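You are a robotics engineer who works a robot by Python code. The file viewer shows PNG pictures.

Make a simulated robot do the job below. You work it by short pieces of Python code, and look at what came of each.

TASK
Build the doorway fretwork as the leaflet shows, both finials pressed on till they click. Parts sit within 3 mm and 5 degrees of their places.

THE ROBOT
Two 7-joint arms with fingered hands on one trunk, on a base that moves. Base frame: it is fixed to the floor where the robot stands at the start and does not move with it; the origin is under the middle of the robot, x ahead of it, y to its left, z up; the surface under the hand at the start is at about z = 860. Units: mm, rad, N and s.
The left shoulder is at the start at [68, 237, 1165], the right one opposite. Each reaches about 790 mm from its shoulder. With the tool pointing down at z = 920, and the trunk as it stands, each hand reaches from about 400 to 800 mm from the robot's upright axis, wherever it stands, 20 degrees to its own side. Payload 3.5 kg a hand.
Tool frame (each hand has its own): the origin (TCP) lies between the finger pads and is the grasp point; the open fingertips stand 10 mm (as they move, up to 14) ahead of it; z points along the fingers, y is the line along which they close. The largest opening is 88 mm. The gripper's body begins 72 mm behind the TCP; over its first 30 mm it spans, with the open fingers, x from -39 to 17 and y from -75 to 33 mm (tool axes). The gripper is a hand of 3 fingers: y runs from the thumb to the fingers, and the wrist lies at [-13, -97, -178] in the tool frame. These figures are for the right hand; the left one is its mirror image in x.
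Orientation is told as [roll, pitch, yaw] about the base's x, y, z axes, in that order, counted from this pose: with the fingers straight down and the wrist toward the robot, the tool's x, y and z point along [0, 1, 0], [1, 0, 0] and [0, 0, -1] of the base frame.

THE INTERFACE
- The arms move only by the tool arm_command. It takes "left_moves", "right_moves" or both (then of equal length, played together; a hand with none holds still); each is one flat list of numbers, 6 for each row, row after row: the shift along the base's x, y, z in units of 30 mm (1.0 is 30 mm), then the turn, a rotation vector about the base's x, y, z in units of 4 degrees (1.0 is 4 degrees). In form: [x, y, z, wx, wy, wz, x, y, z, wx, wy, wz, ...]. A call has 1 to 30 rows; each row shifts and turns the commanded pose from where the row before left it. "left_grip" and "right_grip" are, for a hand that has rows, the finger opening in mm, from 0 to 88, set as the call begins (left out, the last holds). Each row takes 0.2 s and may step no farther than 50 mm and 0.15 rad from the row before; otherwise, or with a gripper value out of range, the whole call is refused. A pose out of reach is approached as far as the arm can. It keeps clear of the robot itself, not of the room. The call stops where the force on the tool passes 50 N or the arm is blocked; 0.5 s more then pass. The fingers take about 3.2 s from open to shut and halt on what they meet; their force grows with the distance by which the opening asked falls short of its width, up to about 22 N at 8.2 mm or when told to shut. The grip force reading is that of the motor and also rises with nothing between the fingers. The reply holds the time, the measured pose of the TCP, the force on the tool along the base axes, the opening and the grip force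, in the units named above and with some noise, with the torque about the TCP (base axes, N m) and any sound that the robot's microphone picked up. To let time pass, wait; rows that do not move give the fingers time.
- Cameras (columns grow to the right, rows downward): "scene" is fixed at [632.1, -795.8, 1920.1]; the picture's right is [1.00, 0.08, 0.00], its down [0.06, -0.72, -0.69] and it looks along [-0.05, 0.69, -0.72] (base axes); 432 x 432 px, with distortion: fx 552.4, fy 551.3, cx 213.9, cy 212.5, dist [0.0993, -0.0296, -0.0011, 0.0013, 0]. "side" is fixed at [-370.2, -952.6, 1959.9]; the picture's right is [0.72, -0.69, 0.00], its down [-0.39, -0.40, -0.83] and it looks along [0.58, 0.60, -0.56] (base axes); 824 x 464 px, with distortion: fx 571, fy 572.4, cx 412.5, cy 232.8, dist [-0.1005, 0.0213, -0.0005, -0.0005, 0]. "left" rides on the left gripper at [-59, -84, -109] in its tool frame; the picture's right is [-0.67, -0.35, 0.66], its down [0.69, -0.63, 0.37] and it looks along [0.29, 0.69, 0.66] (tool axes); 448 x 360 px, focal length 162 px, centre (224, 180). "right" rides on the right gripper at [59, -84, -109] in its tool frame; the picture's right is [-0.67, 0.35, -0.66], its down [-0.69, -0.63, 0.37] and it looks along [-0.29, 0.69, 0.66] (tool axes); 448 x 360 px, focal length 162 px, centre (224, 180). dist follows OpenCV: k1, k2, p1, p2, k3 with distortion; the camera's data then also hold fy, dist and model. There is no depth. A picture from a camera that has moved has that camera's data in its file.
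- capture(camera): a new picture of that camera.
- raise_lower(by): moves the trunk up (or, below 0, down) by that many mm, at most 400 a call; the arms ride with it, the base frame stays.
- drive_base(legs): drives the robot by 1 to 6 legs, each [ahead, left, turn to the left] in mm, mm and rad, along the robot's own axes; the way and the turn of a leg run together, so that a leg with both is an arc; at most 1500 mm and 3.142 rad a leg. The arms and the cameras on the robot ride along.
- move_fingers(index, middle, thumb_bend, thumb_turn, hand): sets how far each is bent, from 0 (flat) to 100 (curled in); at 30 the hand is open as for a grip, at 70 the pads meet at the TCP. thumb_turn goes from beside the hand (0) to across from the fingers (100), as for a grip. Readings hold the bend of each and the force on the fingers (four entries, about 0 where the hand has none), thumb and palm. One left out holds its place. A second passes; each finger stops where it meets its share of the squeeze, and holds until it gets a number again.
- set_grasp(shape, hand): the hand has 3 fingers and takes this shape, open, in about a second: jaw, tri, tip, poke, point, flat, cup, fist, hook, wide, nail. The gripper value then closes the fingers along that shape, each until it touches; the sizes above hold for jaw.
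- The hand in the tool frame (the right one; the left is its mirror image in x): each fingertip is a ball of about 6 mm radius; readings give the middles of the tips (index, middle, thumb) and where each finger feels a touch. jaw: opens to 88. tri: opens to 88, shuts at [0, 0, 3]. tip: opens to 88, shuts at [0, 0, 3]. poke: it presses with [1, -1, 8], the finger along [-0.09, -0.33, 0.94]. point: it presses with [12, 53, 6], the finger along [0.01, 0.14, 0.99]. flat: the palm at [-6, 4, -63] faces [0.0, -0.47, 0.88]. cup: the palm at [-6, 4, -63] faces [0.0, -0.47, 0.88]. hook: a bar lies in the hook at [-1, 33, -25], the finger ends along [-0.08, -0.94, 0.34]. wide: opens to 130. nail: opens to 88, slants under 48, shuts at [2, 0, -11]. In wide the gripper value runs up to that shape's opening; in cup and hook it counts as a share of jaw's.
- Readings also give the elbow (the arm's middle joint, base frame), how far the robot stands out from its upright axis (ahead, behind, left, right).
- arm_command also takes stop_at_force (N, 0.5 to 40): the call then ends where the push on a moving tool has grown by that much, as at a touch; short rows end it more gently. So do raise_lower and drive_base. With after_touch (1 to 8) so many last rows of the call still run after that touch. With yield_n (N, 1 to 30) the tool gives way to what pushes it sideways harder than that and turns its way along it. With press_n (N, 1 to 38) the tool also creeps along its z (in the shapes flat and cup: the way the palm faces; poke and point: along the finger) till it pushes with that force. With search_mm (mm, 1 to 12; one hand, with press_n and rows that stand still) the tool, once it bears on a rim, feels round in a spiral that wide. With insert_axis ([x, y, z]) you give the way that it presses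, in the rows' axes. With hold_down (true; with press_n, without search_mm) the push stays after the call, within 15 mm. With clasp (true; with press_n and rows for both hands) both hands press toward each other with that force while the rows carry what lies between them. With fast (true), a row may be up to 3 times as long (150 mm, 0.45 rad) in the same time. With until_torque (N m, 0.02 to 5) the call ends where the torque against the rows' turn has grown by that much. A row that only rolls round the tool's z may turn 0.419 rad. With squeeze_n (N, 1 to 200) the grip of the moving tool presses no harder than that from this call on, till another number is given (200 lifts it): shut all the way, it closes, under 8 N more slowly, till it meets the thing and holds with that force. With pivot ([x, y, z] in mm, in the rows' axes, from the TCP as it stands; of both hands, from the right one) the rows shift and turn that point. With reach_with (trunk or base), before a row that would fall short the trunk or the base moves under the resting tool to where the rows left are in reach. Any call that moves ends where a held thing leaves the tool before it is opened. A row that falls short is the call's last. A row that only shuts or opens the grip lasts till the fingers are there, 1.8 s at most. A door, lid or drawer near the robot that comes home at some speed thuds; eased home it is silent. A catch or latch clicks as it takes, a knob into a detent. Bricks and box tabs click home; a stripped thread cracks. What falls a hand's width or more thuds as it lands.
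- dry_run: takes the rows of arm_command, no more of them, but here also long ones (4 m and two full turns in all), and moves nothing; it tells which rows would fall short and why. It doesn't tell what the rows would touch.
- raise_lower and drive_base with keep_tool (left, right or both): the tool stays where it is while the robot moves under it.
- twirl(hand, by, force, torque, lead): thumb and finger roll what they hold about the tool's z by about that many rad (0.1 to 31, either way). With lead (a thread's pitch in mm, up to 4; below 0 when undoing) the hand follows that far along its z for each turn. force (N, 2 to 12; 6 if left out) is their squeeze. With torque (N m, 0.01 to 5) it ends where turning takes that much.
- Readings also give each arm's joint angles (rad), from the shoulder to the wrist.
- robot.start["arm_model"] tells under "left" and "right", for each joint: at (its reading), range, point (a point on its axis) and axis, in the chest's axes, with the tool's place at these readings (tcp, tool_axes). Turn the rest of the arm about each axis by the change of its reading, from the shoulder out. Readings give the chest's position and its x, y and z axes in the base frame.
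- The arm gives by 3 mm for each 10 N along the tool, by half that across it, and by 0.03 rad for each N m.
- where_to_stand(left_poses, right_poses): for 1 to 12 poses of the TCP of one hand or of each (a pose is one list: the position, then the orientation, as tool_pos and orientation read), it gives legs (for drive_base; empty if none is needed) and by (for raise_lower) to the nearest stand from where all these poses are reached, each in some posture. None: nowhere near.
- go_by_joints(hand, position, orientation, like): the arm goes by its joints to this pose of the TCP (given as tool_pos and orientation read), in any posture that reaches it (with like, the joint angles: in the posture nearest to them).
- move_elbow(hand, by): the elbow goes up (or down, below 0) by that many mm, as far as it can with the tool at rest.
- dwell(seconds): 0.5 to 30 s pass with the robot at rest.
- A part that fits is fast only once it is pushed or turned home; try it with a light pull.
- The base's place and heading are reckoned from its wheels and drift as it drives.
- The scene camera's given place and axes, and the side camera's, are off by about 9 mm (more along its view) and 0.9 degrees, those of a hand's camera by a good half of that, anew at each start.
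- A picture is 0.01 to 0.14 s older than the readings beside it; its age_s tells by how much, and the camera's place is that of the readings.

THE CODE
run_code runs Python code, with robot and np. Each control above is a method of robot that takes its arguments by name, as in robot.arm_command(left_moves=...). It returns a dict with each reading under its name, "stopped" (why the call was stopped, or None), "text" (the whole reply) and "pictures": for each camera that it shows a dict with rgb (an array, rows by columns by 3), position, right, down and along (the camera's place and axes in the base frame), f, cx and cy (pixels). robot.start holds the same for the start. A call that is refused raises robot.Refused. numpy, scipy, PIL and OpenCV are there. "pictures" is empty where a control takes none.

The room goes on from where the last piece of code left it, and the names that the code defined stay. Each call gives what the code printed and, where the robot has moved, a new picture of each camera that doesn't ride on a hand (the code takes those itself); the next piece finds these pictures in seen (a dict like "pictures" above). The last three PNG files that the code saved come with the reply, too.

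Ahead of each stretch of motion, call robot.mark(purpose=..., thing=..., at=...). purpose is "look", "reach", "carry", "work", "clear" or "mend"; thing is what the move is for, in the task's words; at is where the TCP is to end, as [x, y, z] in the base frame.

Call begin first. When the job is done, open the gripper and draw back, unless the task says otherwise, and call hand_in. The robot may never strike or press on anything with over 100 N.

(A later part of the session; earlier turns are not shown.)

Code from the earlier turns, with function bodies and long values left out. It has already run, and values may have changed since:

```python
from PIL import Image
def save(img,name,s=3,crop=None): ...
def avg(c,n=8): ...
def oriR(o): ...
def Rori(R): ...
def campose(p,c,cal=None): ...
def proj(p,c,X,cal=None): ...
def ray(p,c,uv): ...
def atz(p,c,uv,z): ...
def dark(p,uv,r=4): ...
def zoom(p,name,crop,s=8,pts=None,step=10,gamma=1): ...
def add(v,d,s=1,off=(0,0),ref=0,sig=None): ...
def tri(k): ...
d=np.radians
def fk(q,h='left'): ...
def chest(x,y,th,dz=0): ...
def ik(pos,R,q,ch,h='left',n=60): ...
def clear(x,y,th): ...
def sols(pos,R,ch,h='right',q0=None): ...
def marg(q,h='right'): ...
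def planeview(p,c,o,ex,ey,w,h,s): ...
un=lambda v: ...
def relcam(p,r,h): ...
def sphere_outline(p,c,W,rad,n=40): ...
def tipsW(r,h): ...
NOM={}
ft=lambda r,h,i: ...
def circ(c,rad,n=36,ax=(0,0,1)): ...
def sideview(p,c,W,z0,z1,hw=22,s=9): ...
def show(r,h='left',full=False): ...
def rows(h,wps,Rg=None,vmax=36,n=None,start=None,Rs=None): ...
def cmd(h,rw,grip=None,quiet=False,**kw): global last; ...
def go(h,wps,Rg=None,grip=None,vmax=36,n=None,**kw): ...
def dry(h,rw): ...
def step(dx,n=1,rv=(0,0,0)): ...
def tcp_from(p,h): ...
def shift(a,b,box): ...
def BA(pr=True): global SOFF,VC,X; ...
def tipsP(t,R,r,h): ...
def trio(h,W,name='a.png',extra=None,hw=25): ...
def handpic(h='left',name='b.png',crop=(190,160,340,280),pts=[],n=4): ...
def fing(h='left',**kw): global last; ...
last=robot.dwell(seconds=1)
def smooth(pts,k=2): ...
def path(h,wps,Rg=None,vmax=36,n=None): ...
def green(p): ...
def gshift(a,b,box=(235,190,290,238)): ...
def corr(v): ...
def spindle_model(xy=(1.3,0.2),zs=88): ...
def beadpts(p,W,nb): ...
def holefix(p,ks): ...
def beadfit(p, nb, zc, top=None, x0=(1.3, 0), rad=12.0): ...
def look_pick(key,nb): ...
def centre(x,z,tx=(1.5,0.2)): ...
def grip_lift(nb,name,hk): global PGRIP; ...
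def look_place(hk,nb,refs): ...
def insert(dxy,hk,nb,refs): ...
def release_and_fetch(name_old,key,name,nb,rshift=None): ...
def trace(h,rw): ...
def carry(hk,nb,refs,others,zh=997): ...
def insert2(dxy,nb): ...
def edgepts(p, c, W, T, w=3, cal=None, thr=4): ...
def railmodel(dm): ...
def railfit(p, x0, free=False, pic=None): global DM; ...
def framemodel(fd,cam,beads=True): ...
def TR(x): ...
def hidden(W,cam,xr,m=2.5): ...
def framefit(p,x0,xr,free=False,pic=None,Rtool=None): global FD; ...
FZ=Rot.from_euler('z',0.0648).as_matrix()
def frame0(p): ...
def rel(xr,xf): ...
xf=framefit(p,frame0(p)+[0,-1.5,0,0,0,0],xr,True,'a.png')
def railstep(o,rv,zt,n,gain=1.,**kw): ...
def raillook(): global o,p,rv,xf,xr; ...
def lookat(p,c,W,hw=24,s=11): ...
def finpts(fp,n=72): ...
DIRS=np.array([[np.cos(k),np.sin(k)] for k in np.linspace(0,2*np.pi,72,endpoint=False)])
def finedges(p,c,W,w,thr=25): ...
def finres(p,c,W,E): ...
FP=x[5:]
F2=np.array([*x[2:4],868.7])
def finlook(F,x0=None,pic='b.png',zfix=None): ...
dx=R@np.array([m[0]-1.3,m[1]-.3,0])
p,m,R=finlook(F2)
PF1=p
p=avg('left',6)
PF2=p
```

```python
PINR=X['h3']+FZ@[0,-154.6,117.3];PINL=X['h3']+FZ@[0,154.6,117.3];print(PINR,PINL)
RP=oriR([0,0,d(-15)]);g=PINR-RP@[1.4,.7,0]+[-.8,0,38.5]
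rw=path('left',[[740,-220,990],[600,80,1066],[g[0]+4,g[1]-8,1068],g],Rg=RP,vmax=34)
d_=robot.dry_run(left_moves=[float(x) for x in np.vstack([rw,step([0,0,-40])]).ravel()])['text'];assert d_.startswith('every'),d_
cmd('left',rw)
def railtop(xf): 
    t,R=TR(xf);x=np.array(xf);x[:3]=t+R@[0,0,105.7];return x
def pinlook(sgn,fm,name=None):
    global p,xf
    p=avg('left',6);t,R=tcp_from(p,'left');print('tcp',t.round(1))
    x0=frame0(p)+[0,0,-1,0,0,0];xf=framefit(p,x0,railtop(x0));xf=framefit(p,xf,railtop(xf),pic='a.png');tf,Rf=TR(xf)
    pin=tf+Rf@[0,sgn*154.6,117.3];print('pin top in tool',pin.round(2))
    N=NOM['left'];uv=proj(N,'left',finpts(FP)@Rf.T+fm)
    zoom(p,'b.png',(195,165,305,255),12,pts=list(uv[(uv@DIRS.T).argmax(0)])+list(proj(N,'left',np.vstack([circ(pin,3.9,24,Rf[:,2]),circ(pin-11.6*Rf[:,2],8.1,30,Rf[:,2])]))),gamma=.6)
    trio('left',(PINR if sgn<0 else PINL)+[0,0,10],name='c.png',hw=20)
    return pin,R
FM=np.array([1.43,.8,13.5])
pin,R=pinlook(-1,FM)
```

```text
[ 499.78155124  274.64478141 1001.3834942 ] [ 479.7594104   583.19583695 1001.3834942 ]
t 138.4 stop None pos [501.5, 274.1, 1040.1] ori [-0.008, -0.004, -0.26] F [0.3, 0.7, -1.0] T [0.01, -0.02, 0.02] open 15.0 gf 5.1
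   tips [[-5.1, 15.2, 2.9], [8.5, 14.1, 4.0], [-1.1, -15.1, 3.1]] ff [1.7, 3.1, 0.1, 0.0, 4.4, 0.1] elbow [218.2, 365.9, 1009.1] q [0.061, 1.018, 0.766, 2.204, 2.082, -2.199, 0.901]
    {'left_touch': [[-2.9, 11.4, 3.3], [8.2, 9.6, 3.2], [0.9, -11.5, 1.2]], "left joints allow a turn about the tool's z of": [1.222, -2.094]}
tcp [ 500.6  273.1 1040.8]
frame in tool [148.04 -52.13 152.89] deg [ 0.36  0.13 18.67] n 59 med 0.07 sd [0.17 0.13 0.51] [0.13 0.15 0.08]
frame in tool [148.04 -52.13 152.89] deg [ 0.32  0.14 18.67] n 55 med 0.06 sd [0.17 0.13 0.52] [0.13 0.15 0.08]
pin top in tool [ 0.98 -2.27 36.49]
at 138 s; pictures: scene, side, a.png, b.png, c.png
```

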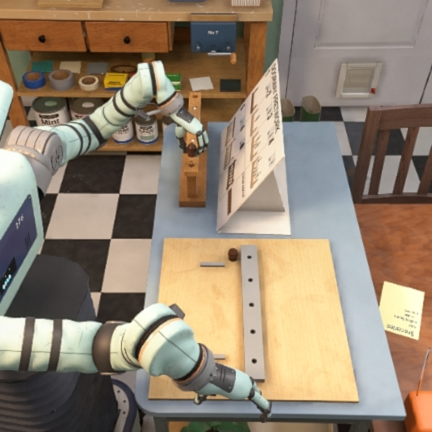

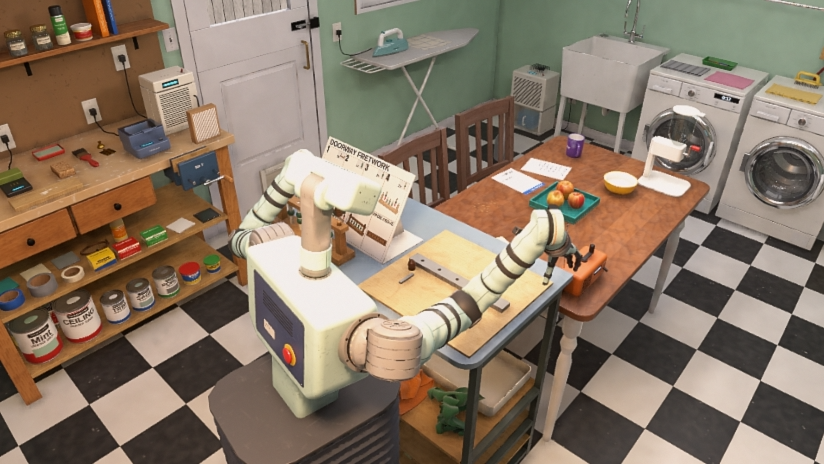

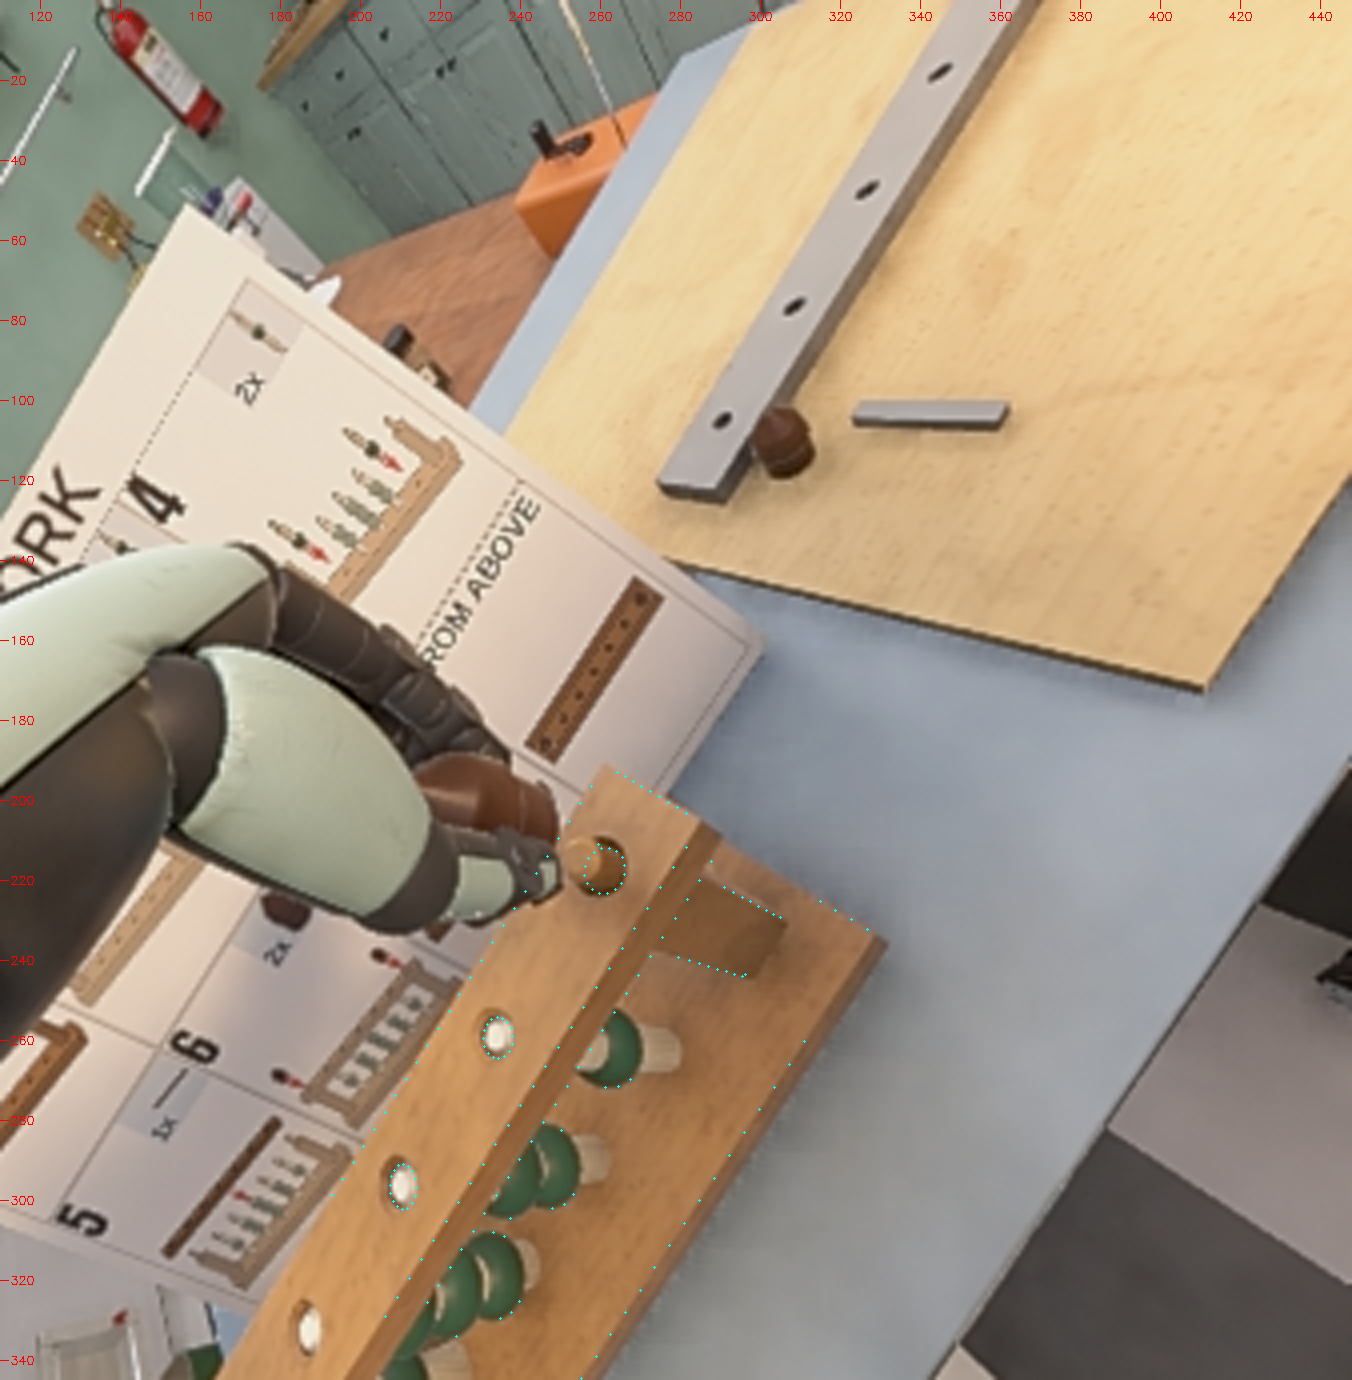

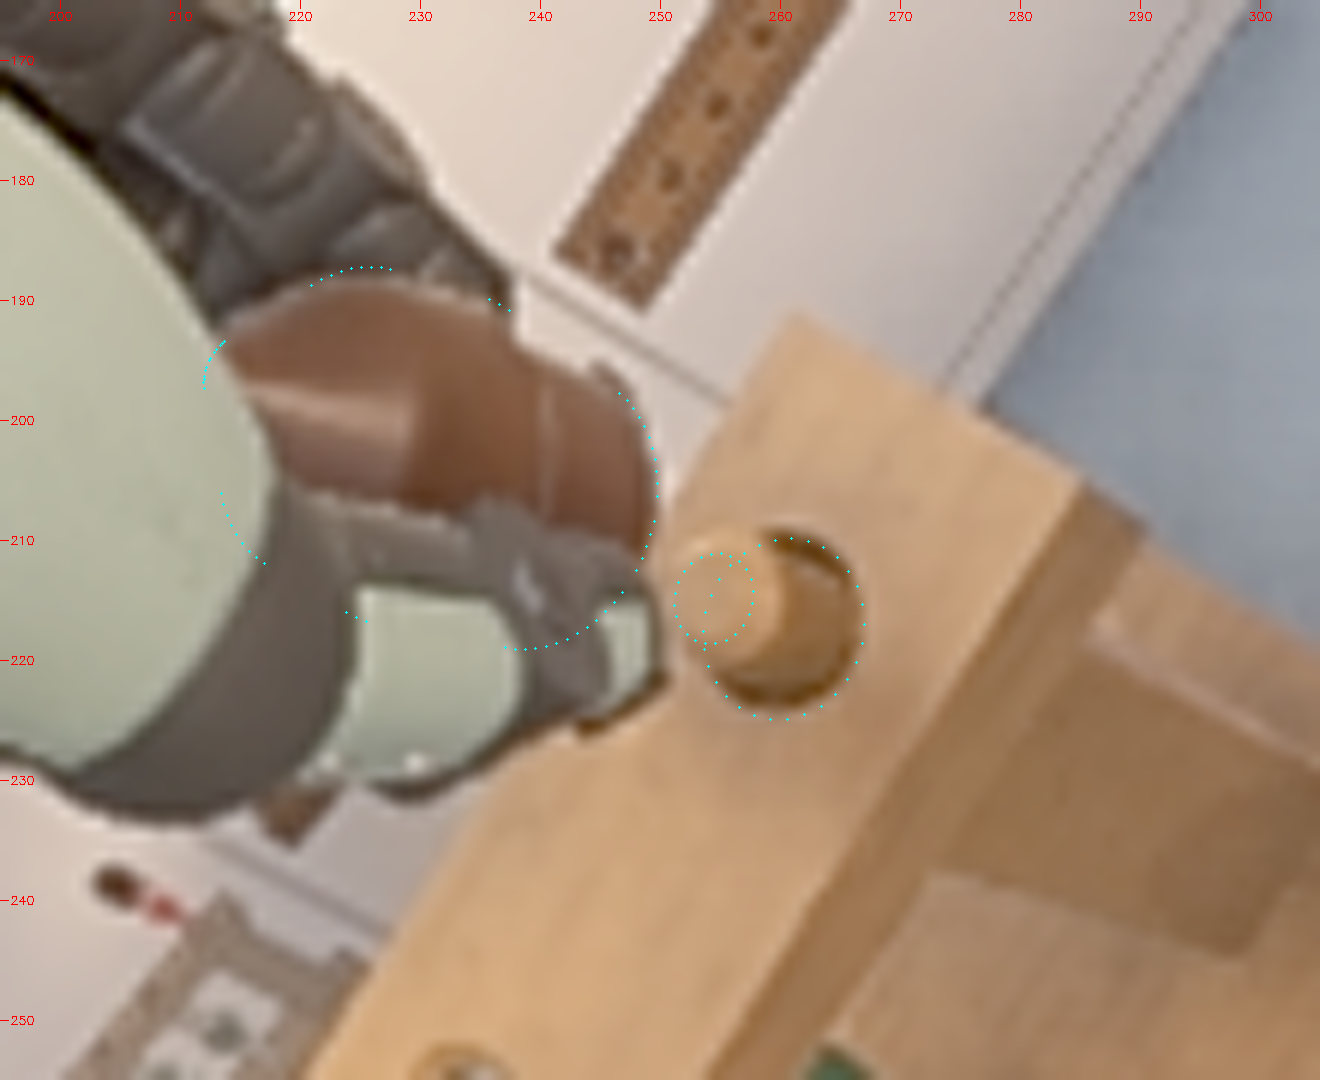

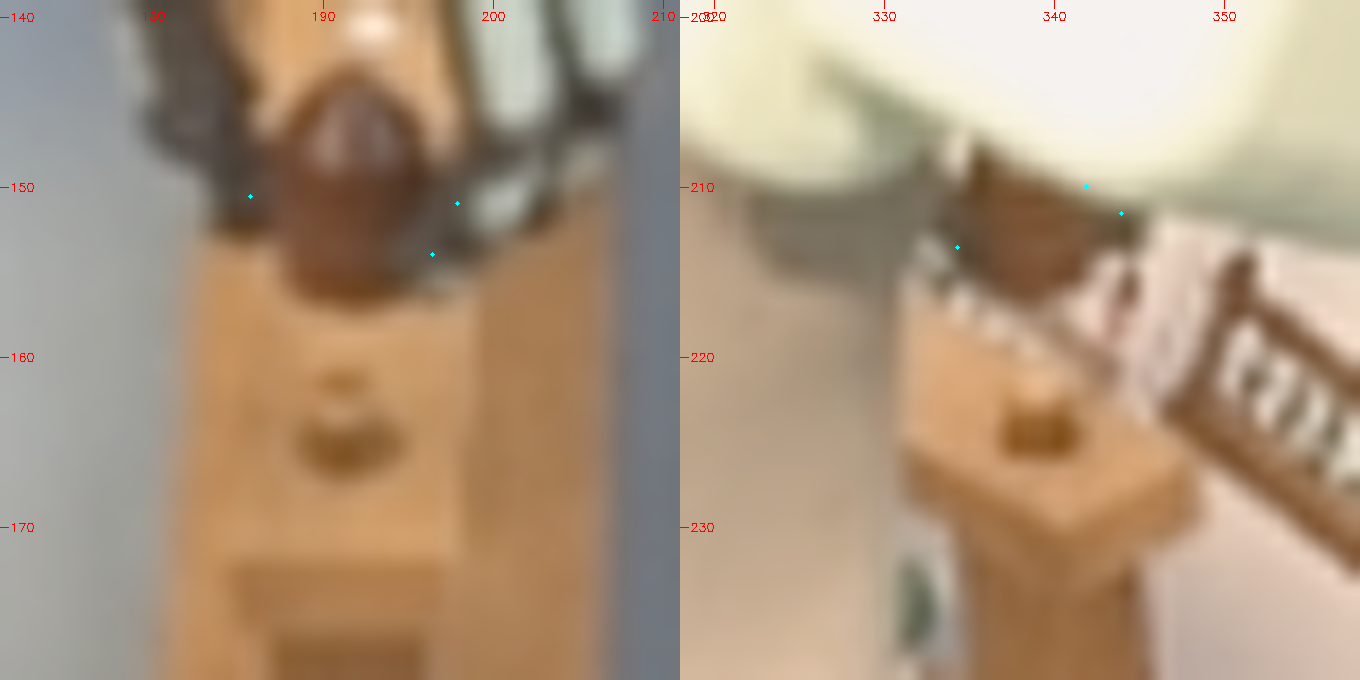

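```python
cmd('left',step([-1.5,0.1,-20],3,[0.006,0.003,0]))
pin,R=pinlook(-1,FM)
```

```text
t 139.4 stop None pos [497.6, 273.5, 1019.8] ori [-0.001, -0.001, -0.263] F [-0.4, 0.0, -0.6] T [0.02, 0.01, 0.03] open 15.0 gf 4.9
   tips [[-5.1, 15.2, 2.9], [8.5, 14.1, 4.0], [-1.1, -15.1, 3.1]] ff [1.6, 3.0, 0.1, 0.0, 4.4, 0.0] elbow [215.2, 359.3, 988.8] q [0.059, 0.939, 0.757, 2.227, 2.037, -2.229, 0.874]
    {'left_touch': [[-3.0, 11.5, 2.8], [7.3, 9.9, 3.2], [1.0, -10.8, 0.8]], "left joints allow a turn about the tool's z of": [1.222, -2.094]}
tcp [ 498.   274.8 1021.1]
frame in tool [147.12 -49.55 133.65] deg [ 0.04  0.02 18.66] n 61 med 0.11 sd [0.17 0.12 0.43] [0.13 0.15 0.09]
frame in tool [147.1  -49.53 133.69] deg [-0.03  0.01 18.65] n 59 med 0.1 sd [0.16 0.12 0.42] [0.13 0.15 0.09]
pin top in tool [ 0.68 -0.1  16.31]
at 139 s; pictures: scene, side, a.png, b.png, c.png
```

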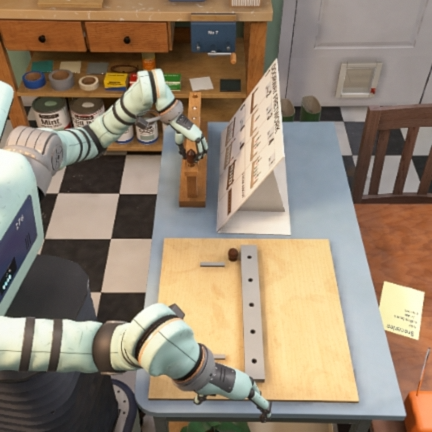

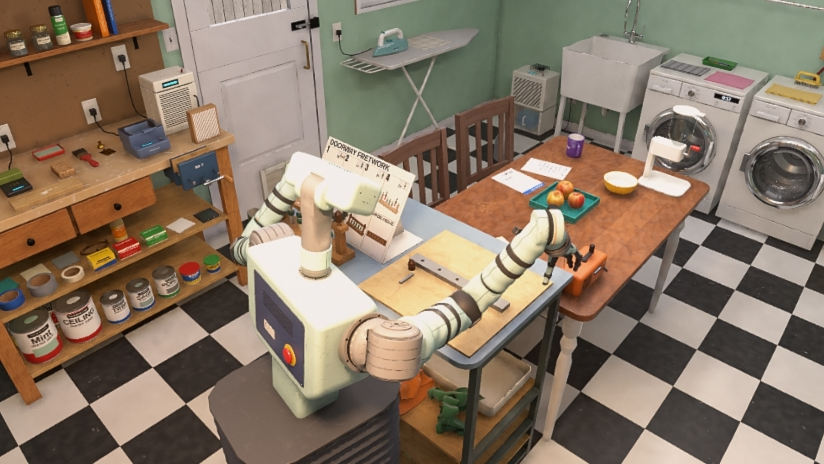

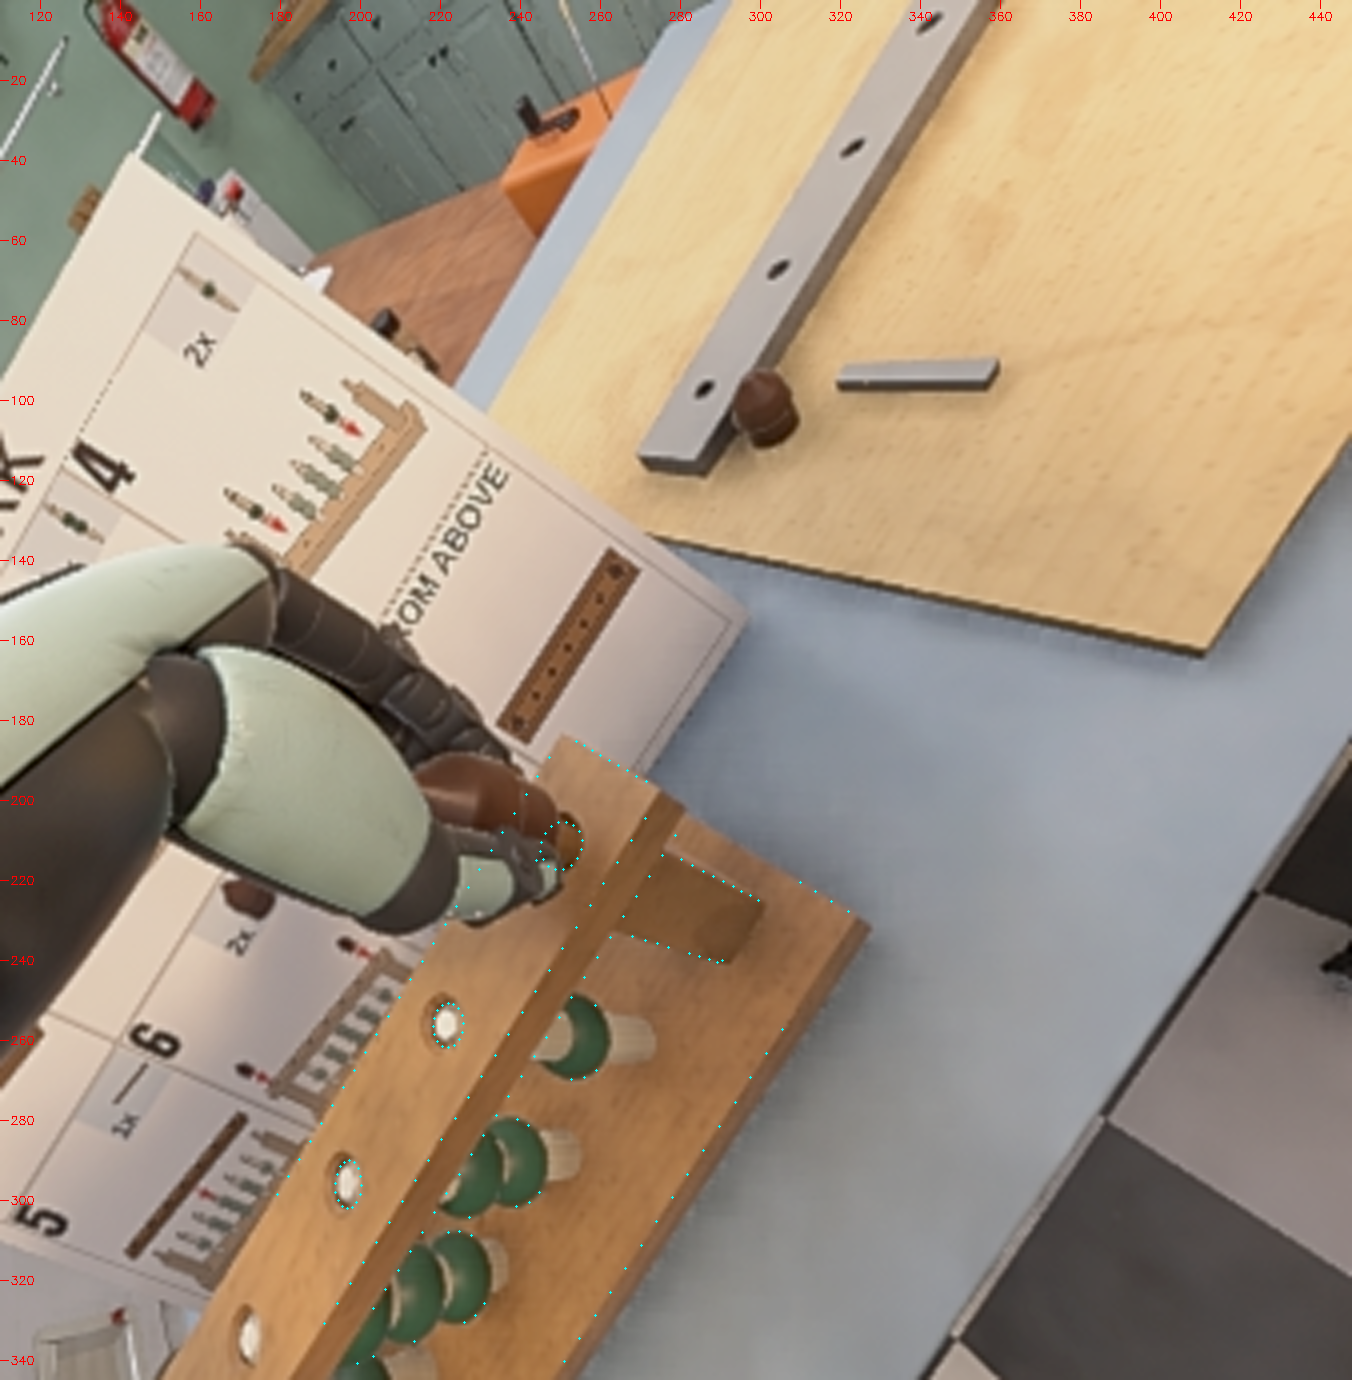

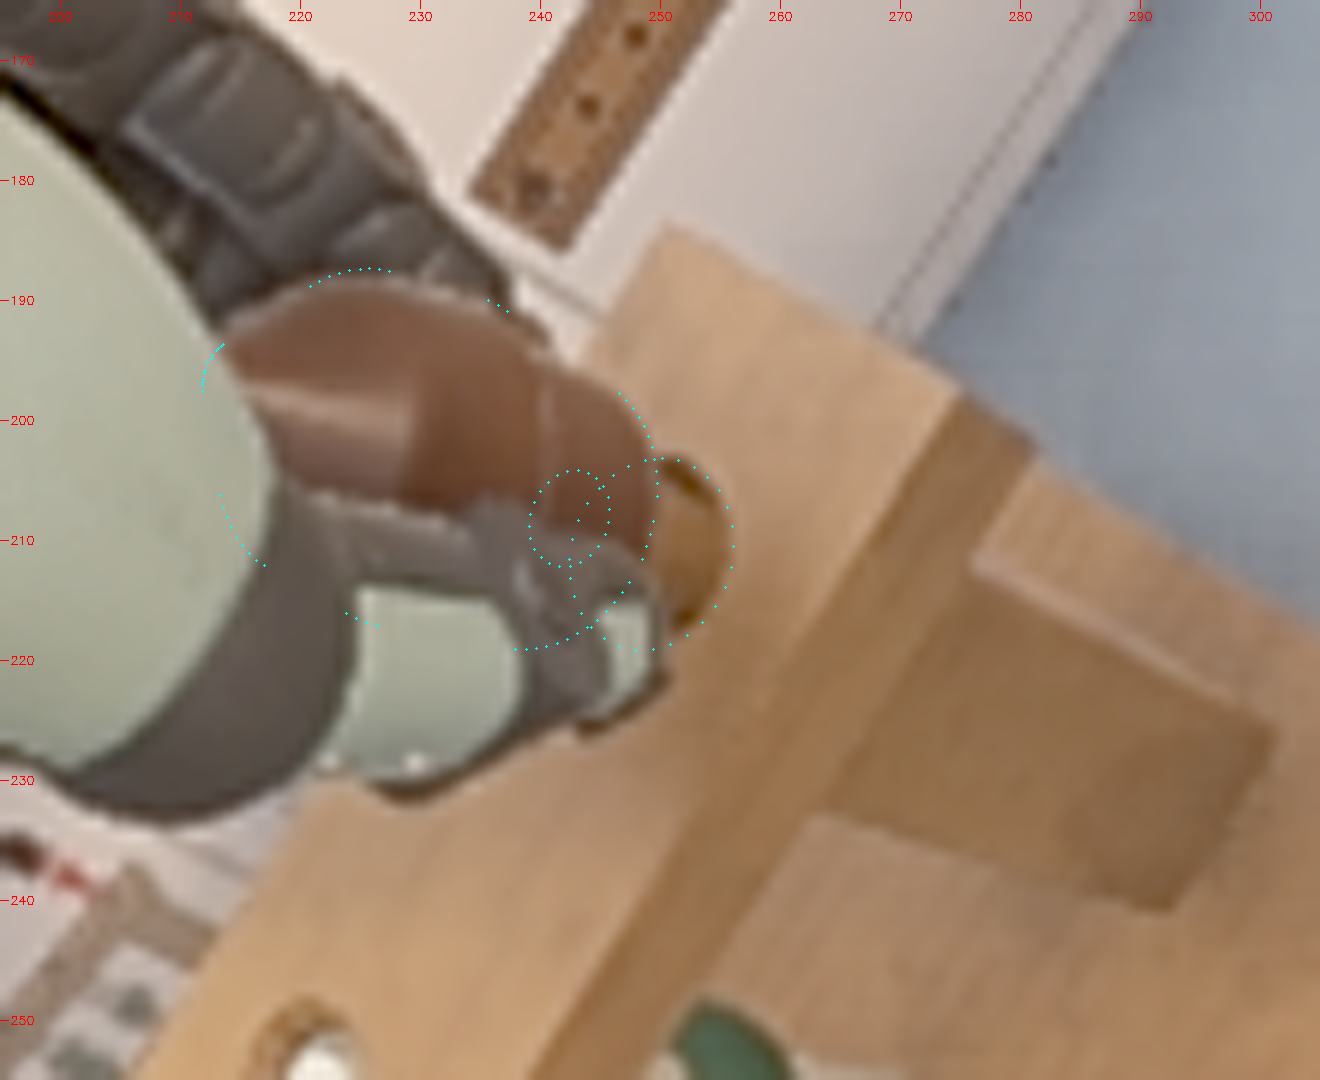

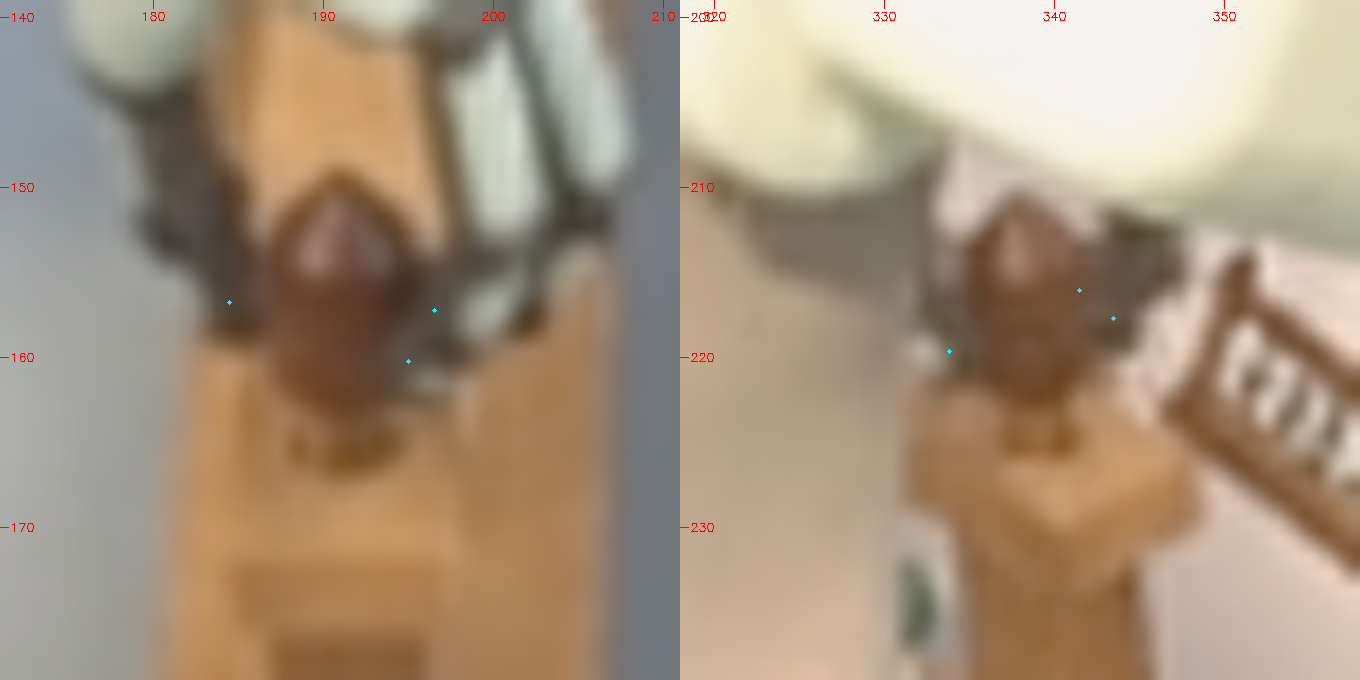

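```python
cmd('left',np.vstack([step([0,-.5,-2],1),step([0,0,-14],7)]),stop_at_force=3)
print([l for l in last['text'].split('\n') if 'sound' in l or 'click' in l])
pin,R=pinlook(-1,FM)
```

```text
t 141.9 stop stopped in row 8 (left hand): the force on the tool changed by as much as was asked; the commanded pose now lies on the row's line, as far along as the tool got pos [497.9, 272.1, 1005.4] ori [-0.001, -0.003, -0.262] F [0.1, -1.1, 1.8] T [0.02, -0.05, -0.01] open 15.0 gf 5.4
   tips [[-5.2, 13.9, 2.2], [9.1, 13.5, 2.8], [-1.1, -15.1, 3.1]] ff [1.7, 3.4, 0.0, 0.0, 4.7, 0.0] elbow [211.7, 349.0, 976.7] q [0.052, 0.89, 0.744, 2.236, 1.99, -2.22, 0.84]
    {'left_touch': [[-2.2, 9.8, 3.1], [7.8, 10.6, 3.3], [1.4, -11.3, 2.0]], "left joints allow a turn about the tool's z of": [1.396, -1.396], 'stopped in row 8 (left hand)': "the force on the tool changed by as much as was asked; the commanded pose now lies on the row's line, as far along as the tool got"}
[]
tcp [ 498.6  272.2 1005. ]
frame in tool [148.25 -50.02 119.96] deg [-0.1   0.01 18.63] n 61 med 0.07 sd [0.15 0.12 0.38] [0.12 0.15 0.09]
frame in tool [148.25 -50.02 119.96] deg [-0.1   0.01 18.63] n 61 med 0.07 sd [0.15 0.12 0.38] [0.12 0.15 0.09]
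pin top in tool [ 1.96 -0.65  2.4 ]
at 142 s; pictures: scene, side, a.png, b.png, c.png
```

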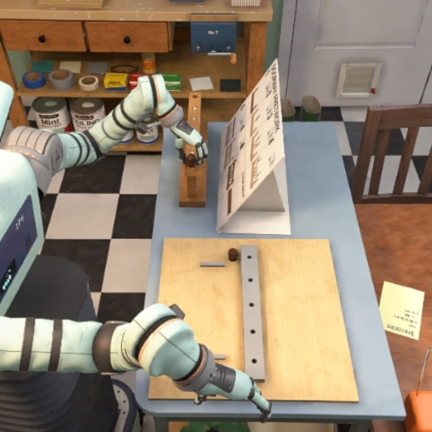

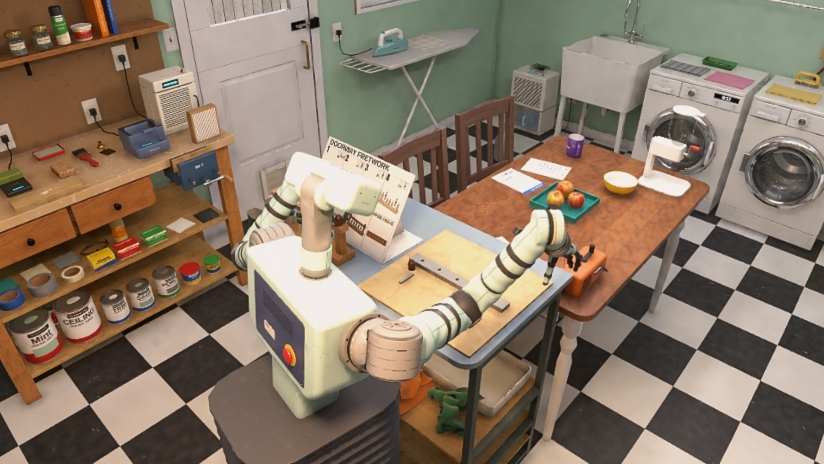

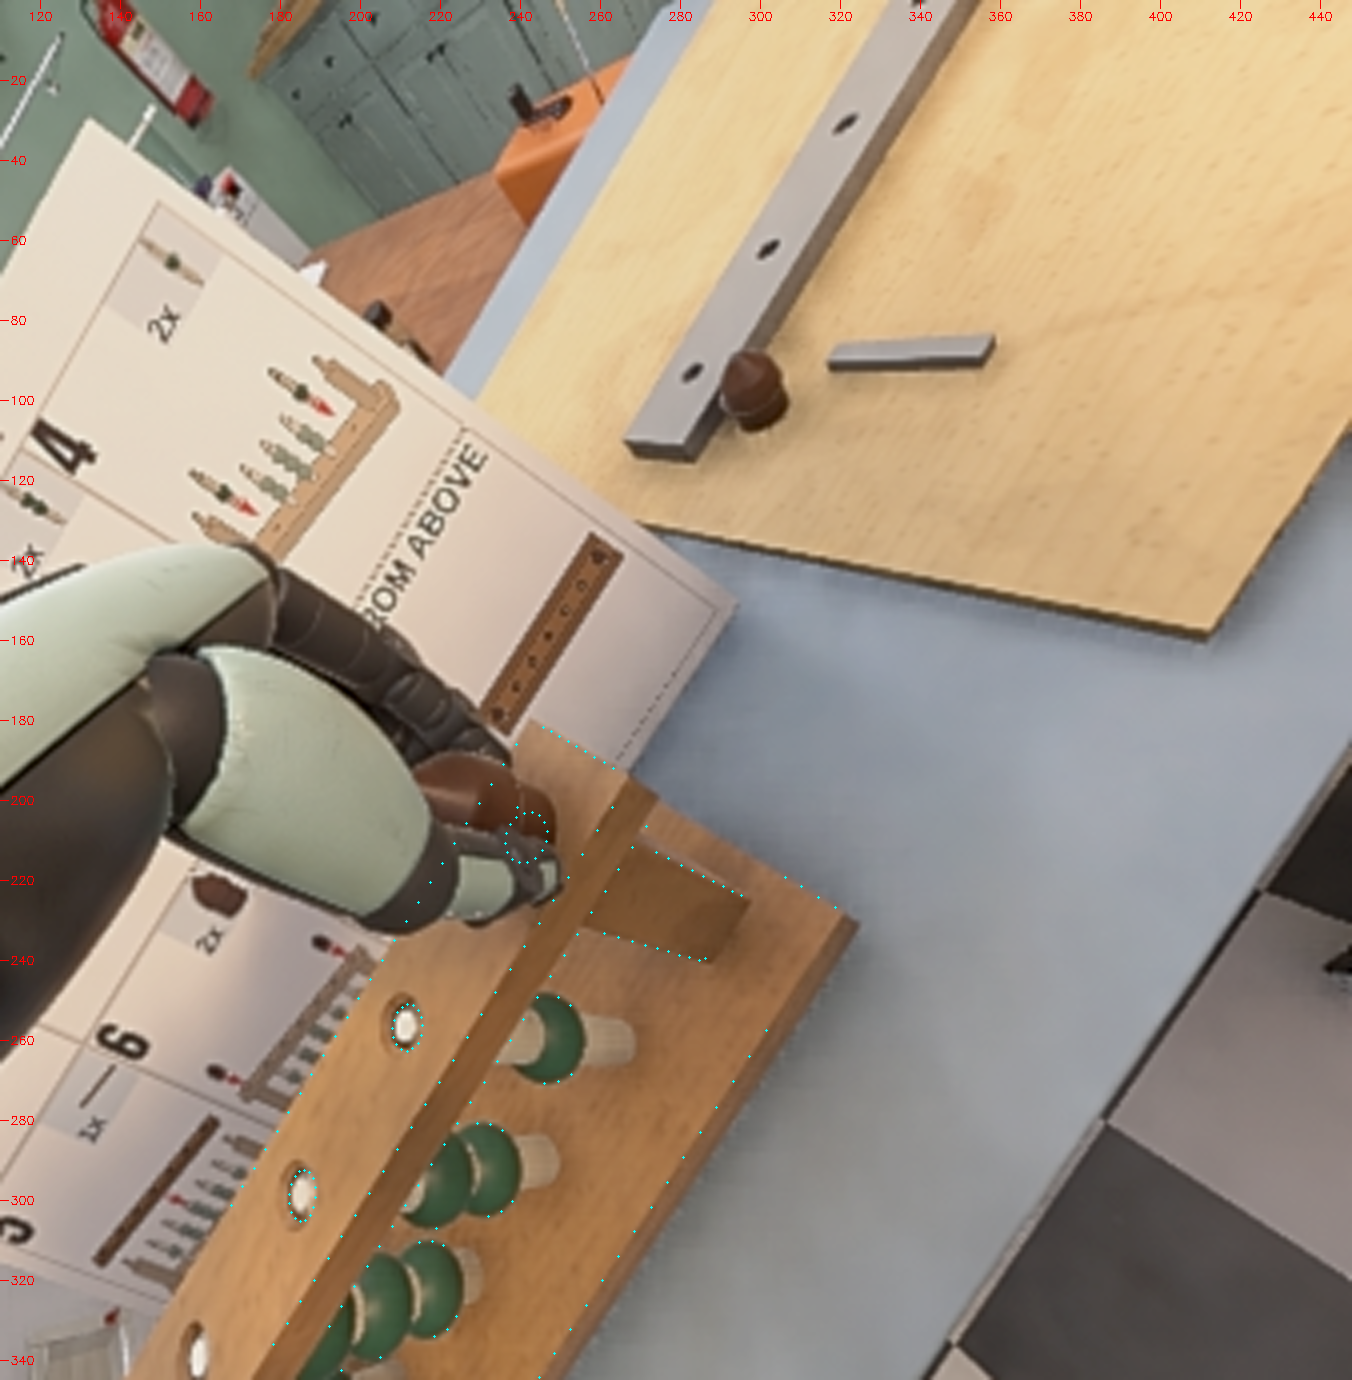

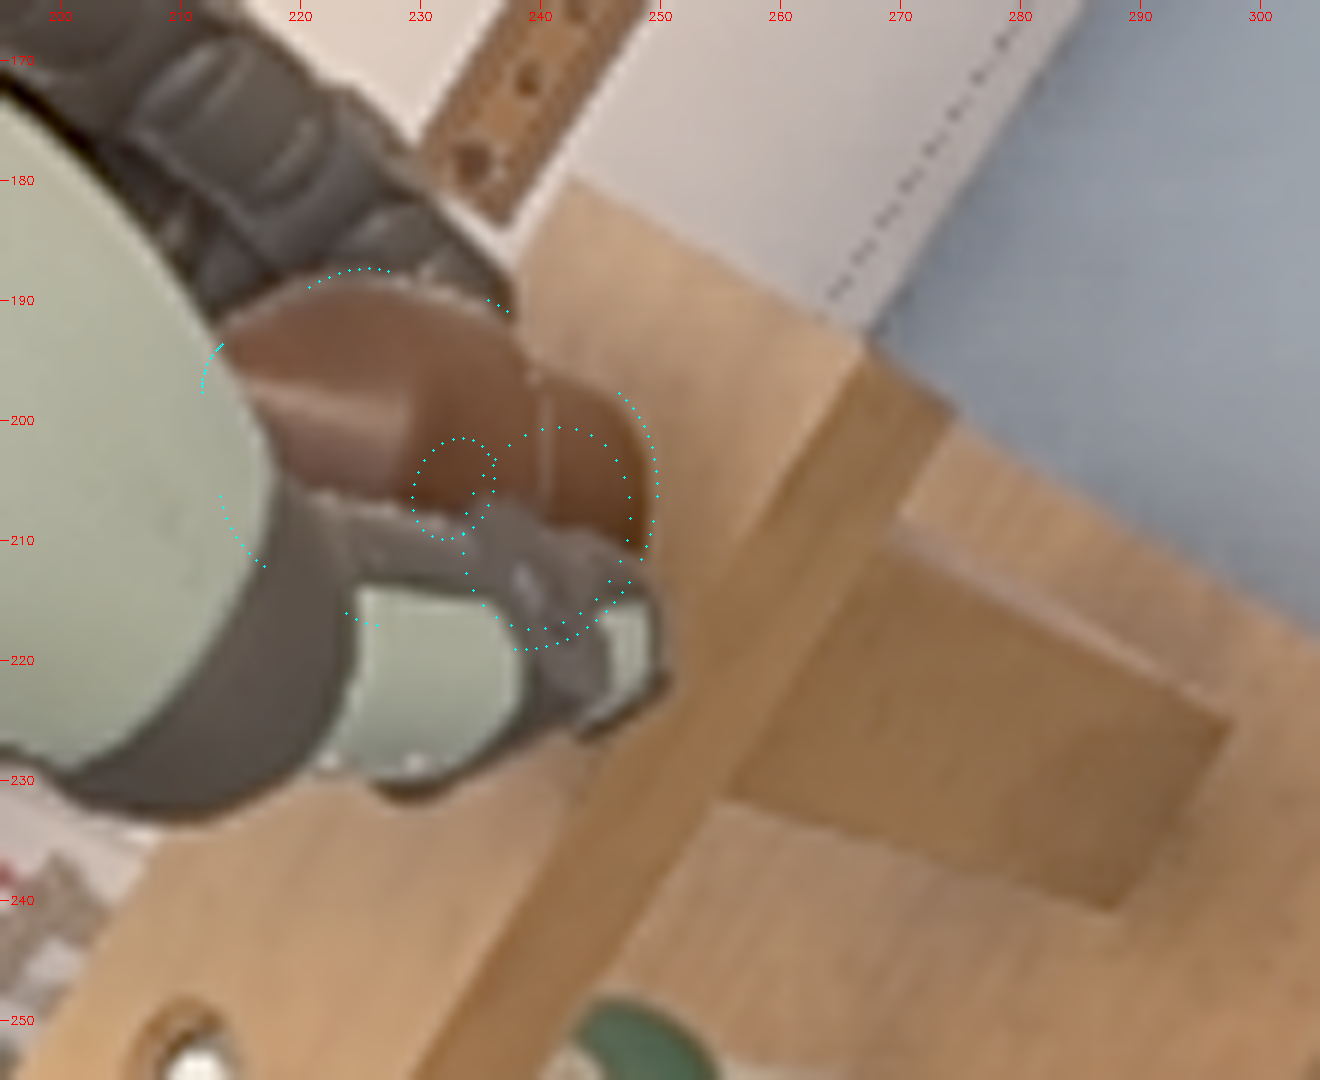

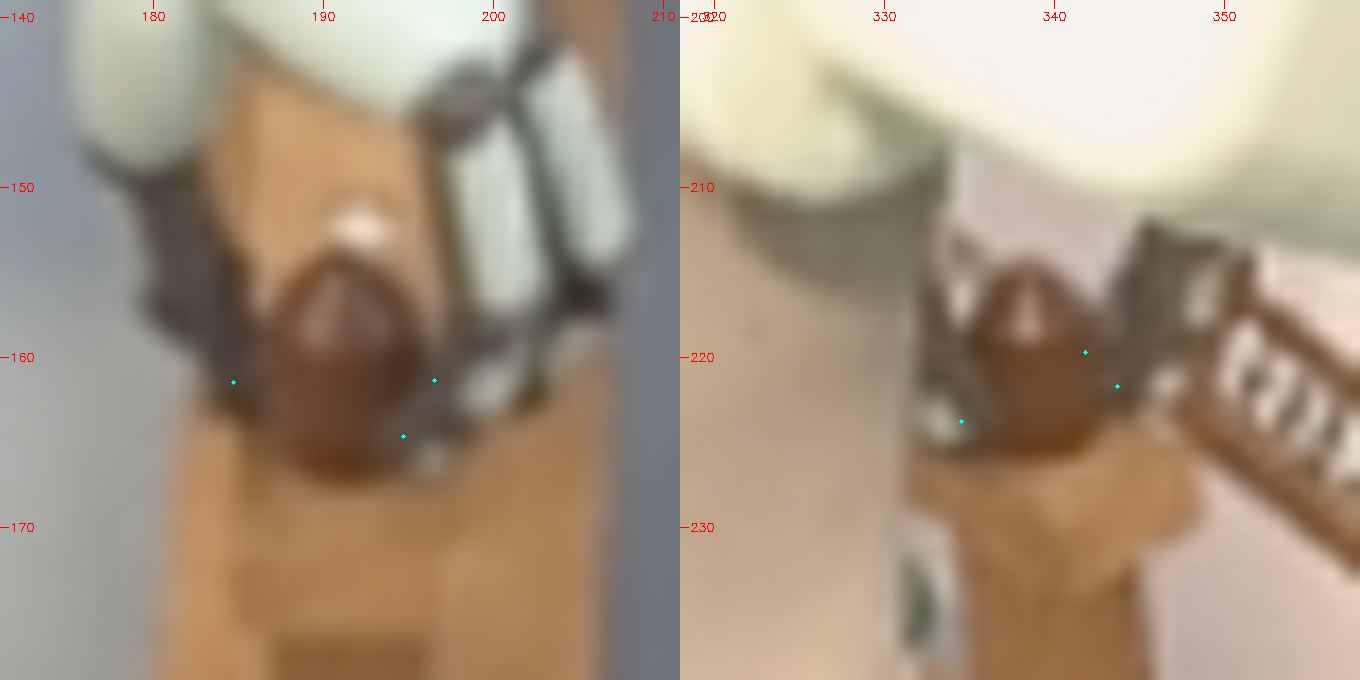

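```python
print(last['text'])
import inspect
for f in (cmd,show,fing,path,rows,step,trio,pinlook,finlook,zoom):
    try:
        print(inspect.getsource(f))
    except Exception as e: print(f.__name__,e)
trio('left',PINR,'now.png',45)
p=robot.capture(camera='left')['pictures']['left']
zoom(p,'nowl.png',(100,80,340,300),4)
```

```text
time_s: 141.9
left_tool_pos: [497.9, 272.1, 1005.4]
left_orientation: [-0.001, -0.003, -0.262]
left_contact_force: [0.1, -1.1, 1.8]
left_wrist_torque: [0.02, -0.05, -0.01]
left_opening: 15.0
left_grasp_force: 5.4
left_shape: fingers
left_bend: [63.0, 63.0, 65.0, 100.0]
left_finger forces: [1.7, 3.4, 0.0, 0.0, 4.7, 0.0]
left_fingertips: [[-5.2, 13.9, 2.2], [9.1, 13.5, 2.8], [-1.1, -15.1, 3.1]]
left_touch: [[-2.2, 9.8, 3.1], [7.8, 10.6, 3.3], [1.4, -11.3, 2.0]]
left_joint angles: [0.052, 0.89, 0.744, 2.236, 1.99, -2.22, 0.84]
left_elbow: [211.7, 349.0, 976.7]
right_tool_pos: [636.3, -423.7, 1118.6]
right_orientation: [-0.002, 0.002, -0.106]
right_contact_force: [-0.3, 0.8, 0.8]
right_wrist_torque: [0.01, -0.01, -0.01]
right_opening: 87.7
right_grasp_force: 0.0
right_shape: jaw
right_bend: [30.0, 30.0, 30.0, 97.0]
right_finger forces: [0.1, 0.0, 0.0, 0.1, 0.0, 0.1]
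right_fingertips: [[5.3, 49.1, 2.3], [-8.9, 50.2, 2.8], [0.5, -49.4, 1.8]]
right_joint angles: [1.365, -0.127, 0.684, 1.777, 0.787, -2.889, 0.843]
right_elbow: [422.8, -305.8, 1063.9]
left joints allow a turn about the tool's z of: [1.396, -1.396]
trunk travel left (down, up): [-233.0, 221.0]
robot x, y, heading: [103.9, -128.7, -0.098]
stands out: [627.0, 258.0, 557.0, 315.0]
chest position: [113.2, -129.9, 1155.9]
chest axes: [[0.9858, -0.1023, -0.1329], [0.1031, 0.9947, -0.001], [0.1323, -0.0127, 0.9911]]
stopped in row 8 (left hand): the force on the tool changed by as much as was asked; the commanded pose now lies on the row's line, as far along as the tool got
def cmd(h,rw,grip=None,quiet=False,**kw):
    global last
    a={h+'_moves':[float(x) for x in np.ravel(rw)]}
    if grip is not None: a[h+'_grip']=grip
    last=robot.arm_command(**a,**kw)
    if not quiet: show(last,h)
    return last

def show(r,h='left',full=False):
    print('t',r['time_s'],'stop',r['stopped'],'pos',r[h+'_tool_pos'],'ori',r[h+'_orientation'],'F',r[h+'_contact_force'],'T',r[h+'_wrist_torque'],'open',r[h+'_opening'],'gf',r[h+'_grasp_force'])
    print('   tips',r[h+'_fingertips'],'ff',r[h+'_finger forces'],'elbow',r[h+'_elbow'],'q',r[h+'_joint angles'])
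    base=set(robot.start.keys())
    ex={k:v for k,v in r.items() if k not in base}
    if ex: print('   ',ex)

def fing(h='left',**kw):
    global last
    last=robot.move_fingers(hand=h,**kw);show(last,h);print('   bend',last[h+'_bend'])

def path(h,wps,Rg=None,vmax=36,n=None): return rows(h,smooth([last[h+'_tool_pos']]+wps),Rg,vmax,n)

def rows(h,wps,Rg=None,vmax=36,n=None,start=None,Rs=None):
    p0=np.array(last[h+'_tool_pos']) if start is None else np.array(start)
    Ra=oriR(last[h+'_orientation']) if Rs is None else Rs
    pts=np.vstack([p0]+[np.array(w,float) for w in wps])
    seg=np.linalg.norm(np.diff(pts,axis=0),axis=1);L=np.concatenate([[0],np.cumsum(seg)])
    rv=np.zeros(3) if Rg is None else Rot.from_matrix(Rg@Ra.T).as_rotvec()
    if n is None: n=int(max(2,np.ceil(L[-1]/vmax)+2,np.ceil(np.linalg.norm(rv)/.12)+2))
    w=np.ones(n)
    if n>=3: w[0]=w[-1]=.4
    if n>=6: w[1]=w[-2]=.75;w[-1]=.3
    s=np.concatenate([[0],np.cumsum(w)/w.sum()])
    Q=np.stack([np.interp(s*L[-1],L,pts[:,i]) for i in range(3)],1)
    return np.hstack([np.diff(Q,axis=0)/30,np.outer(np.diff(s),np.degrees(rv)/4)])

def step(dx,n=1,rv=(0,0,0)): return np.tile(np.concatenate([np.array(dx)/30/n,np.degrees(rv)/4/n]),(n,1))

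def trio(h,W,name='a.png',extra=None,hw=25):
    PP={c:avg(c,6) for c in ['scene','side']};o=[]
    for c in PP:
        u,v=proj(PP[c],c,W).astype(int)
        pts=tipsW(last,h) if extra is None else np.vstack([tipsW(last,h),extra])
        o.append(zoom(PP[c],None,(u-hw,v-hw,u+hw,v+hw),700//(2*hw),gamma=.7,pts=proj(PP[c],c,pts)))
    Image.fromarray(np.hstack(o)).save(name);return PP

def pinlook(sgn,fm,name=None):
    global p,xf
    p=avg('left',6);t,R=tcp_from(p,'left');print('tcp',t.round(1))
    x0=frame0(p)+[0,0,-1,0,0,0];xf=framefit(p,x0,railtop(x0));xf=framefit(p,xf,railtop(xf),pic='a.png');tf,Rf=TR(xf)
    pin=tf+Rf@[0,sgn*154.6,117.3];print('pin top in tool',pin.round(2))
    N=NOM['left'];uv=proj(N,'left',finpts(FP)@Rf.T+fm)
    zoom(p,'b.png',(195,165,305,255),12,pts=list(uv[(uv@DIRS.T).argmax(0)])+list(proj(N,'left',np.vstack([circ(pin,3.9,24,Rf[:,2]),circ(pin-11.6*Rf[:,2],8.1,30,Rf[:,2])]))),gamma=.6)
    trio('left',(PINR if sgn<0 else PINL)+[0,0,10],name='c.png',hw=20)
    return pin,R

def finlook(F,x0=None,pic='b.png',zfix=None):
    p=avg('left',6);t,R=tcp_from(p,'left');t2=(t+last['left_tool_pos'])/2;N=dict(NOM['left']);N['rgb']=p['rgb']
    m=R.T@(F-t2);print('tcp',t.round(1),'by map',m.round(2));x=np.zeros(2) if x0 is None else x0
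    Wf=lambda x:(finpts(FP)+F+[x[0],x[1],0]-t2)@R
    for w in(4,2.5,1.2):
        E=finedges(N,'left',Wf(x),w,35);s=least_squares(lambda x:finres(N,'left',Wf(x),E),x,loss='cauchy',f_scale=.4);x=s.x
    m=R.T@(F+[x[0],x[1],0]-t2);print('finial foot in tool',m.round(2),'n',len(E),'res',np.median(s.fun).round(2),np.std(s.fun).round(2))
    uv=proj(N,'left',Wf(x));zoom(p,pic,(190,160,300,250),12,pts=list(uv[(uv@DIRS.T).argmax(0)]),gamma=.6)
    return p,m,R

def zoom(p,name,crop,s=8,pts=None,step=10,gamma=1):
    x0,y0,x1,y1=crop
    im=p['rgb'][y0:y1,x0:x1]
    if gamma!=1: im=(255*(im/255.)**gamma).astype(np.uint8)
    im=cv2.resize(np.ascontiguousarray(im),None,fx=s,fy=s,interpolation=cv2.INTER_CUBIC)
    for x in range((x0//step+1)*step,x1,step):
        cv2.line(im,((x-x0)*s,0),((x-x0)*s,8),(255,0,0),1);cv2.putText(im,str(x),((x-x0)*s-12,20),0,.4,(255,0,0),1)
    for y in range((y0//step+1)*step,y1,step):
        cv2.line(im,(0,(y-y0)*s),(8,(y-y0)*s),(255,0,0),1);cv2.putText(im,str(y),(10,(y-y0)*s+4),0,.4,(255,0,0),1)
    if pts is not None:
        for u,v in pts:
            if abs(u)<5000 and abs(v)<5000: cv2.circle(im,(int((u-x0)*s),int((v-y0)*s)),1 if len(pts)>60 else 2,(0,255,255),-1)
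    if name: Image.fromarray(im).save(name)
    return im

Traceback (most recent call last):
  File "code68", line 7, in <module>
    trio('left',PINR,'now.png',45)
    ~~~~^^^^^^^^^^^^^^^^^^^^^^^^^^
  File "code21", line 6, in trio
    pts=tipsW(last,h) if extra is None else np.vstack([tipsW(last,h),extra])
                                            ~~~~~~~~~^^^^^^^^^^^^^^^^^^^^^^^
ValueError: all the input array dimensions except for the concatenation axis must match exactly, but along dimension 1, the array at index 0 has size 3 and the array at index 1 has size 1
at 142 s; pictures: none, as the robot has not moved
```

```python
trio('left',PINR,'now.png',hw=35)
p=avg('left',4)
zoom(p,'nowl.png',(150,120,350,290),5,gamma=.7)
```

```text
at 142 s; pictures: now.png, nowl.png
```

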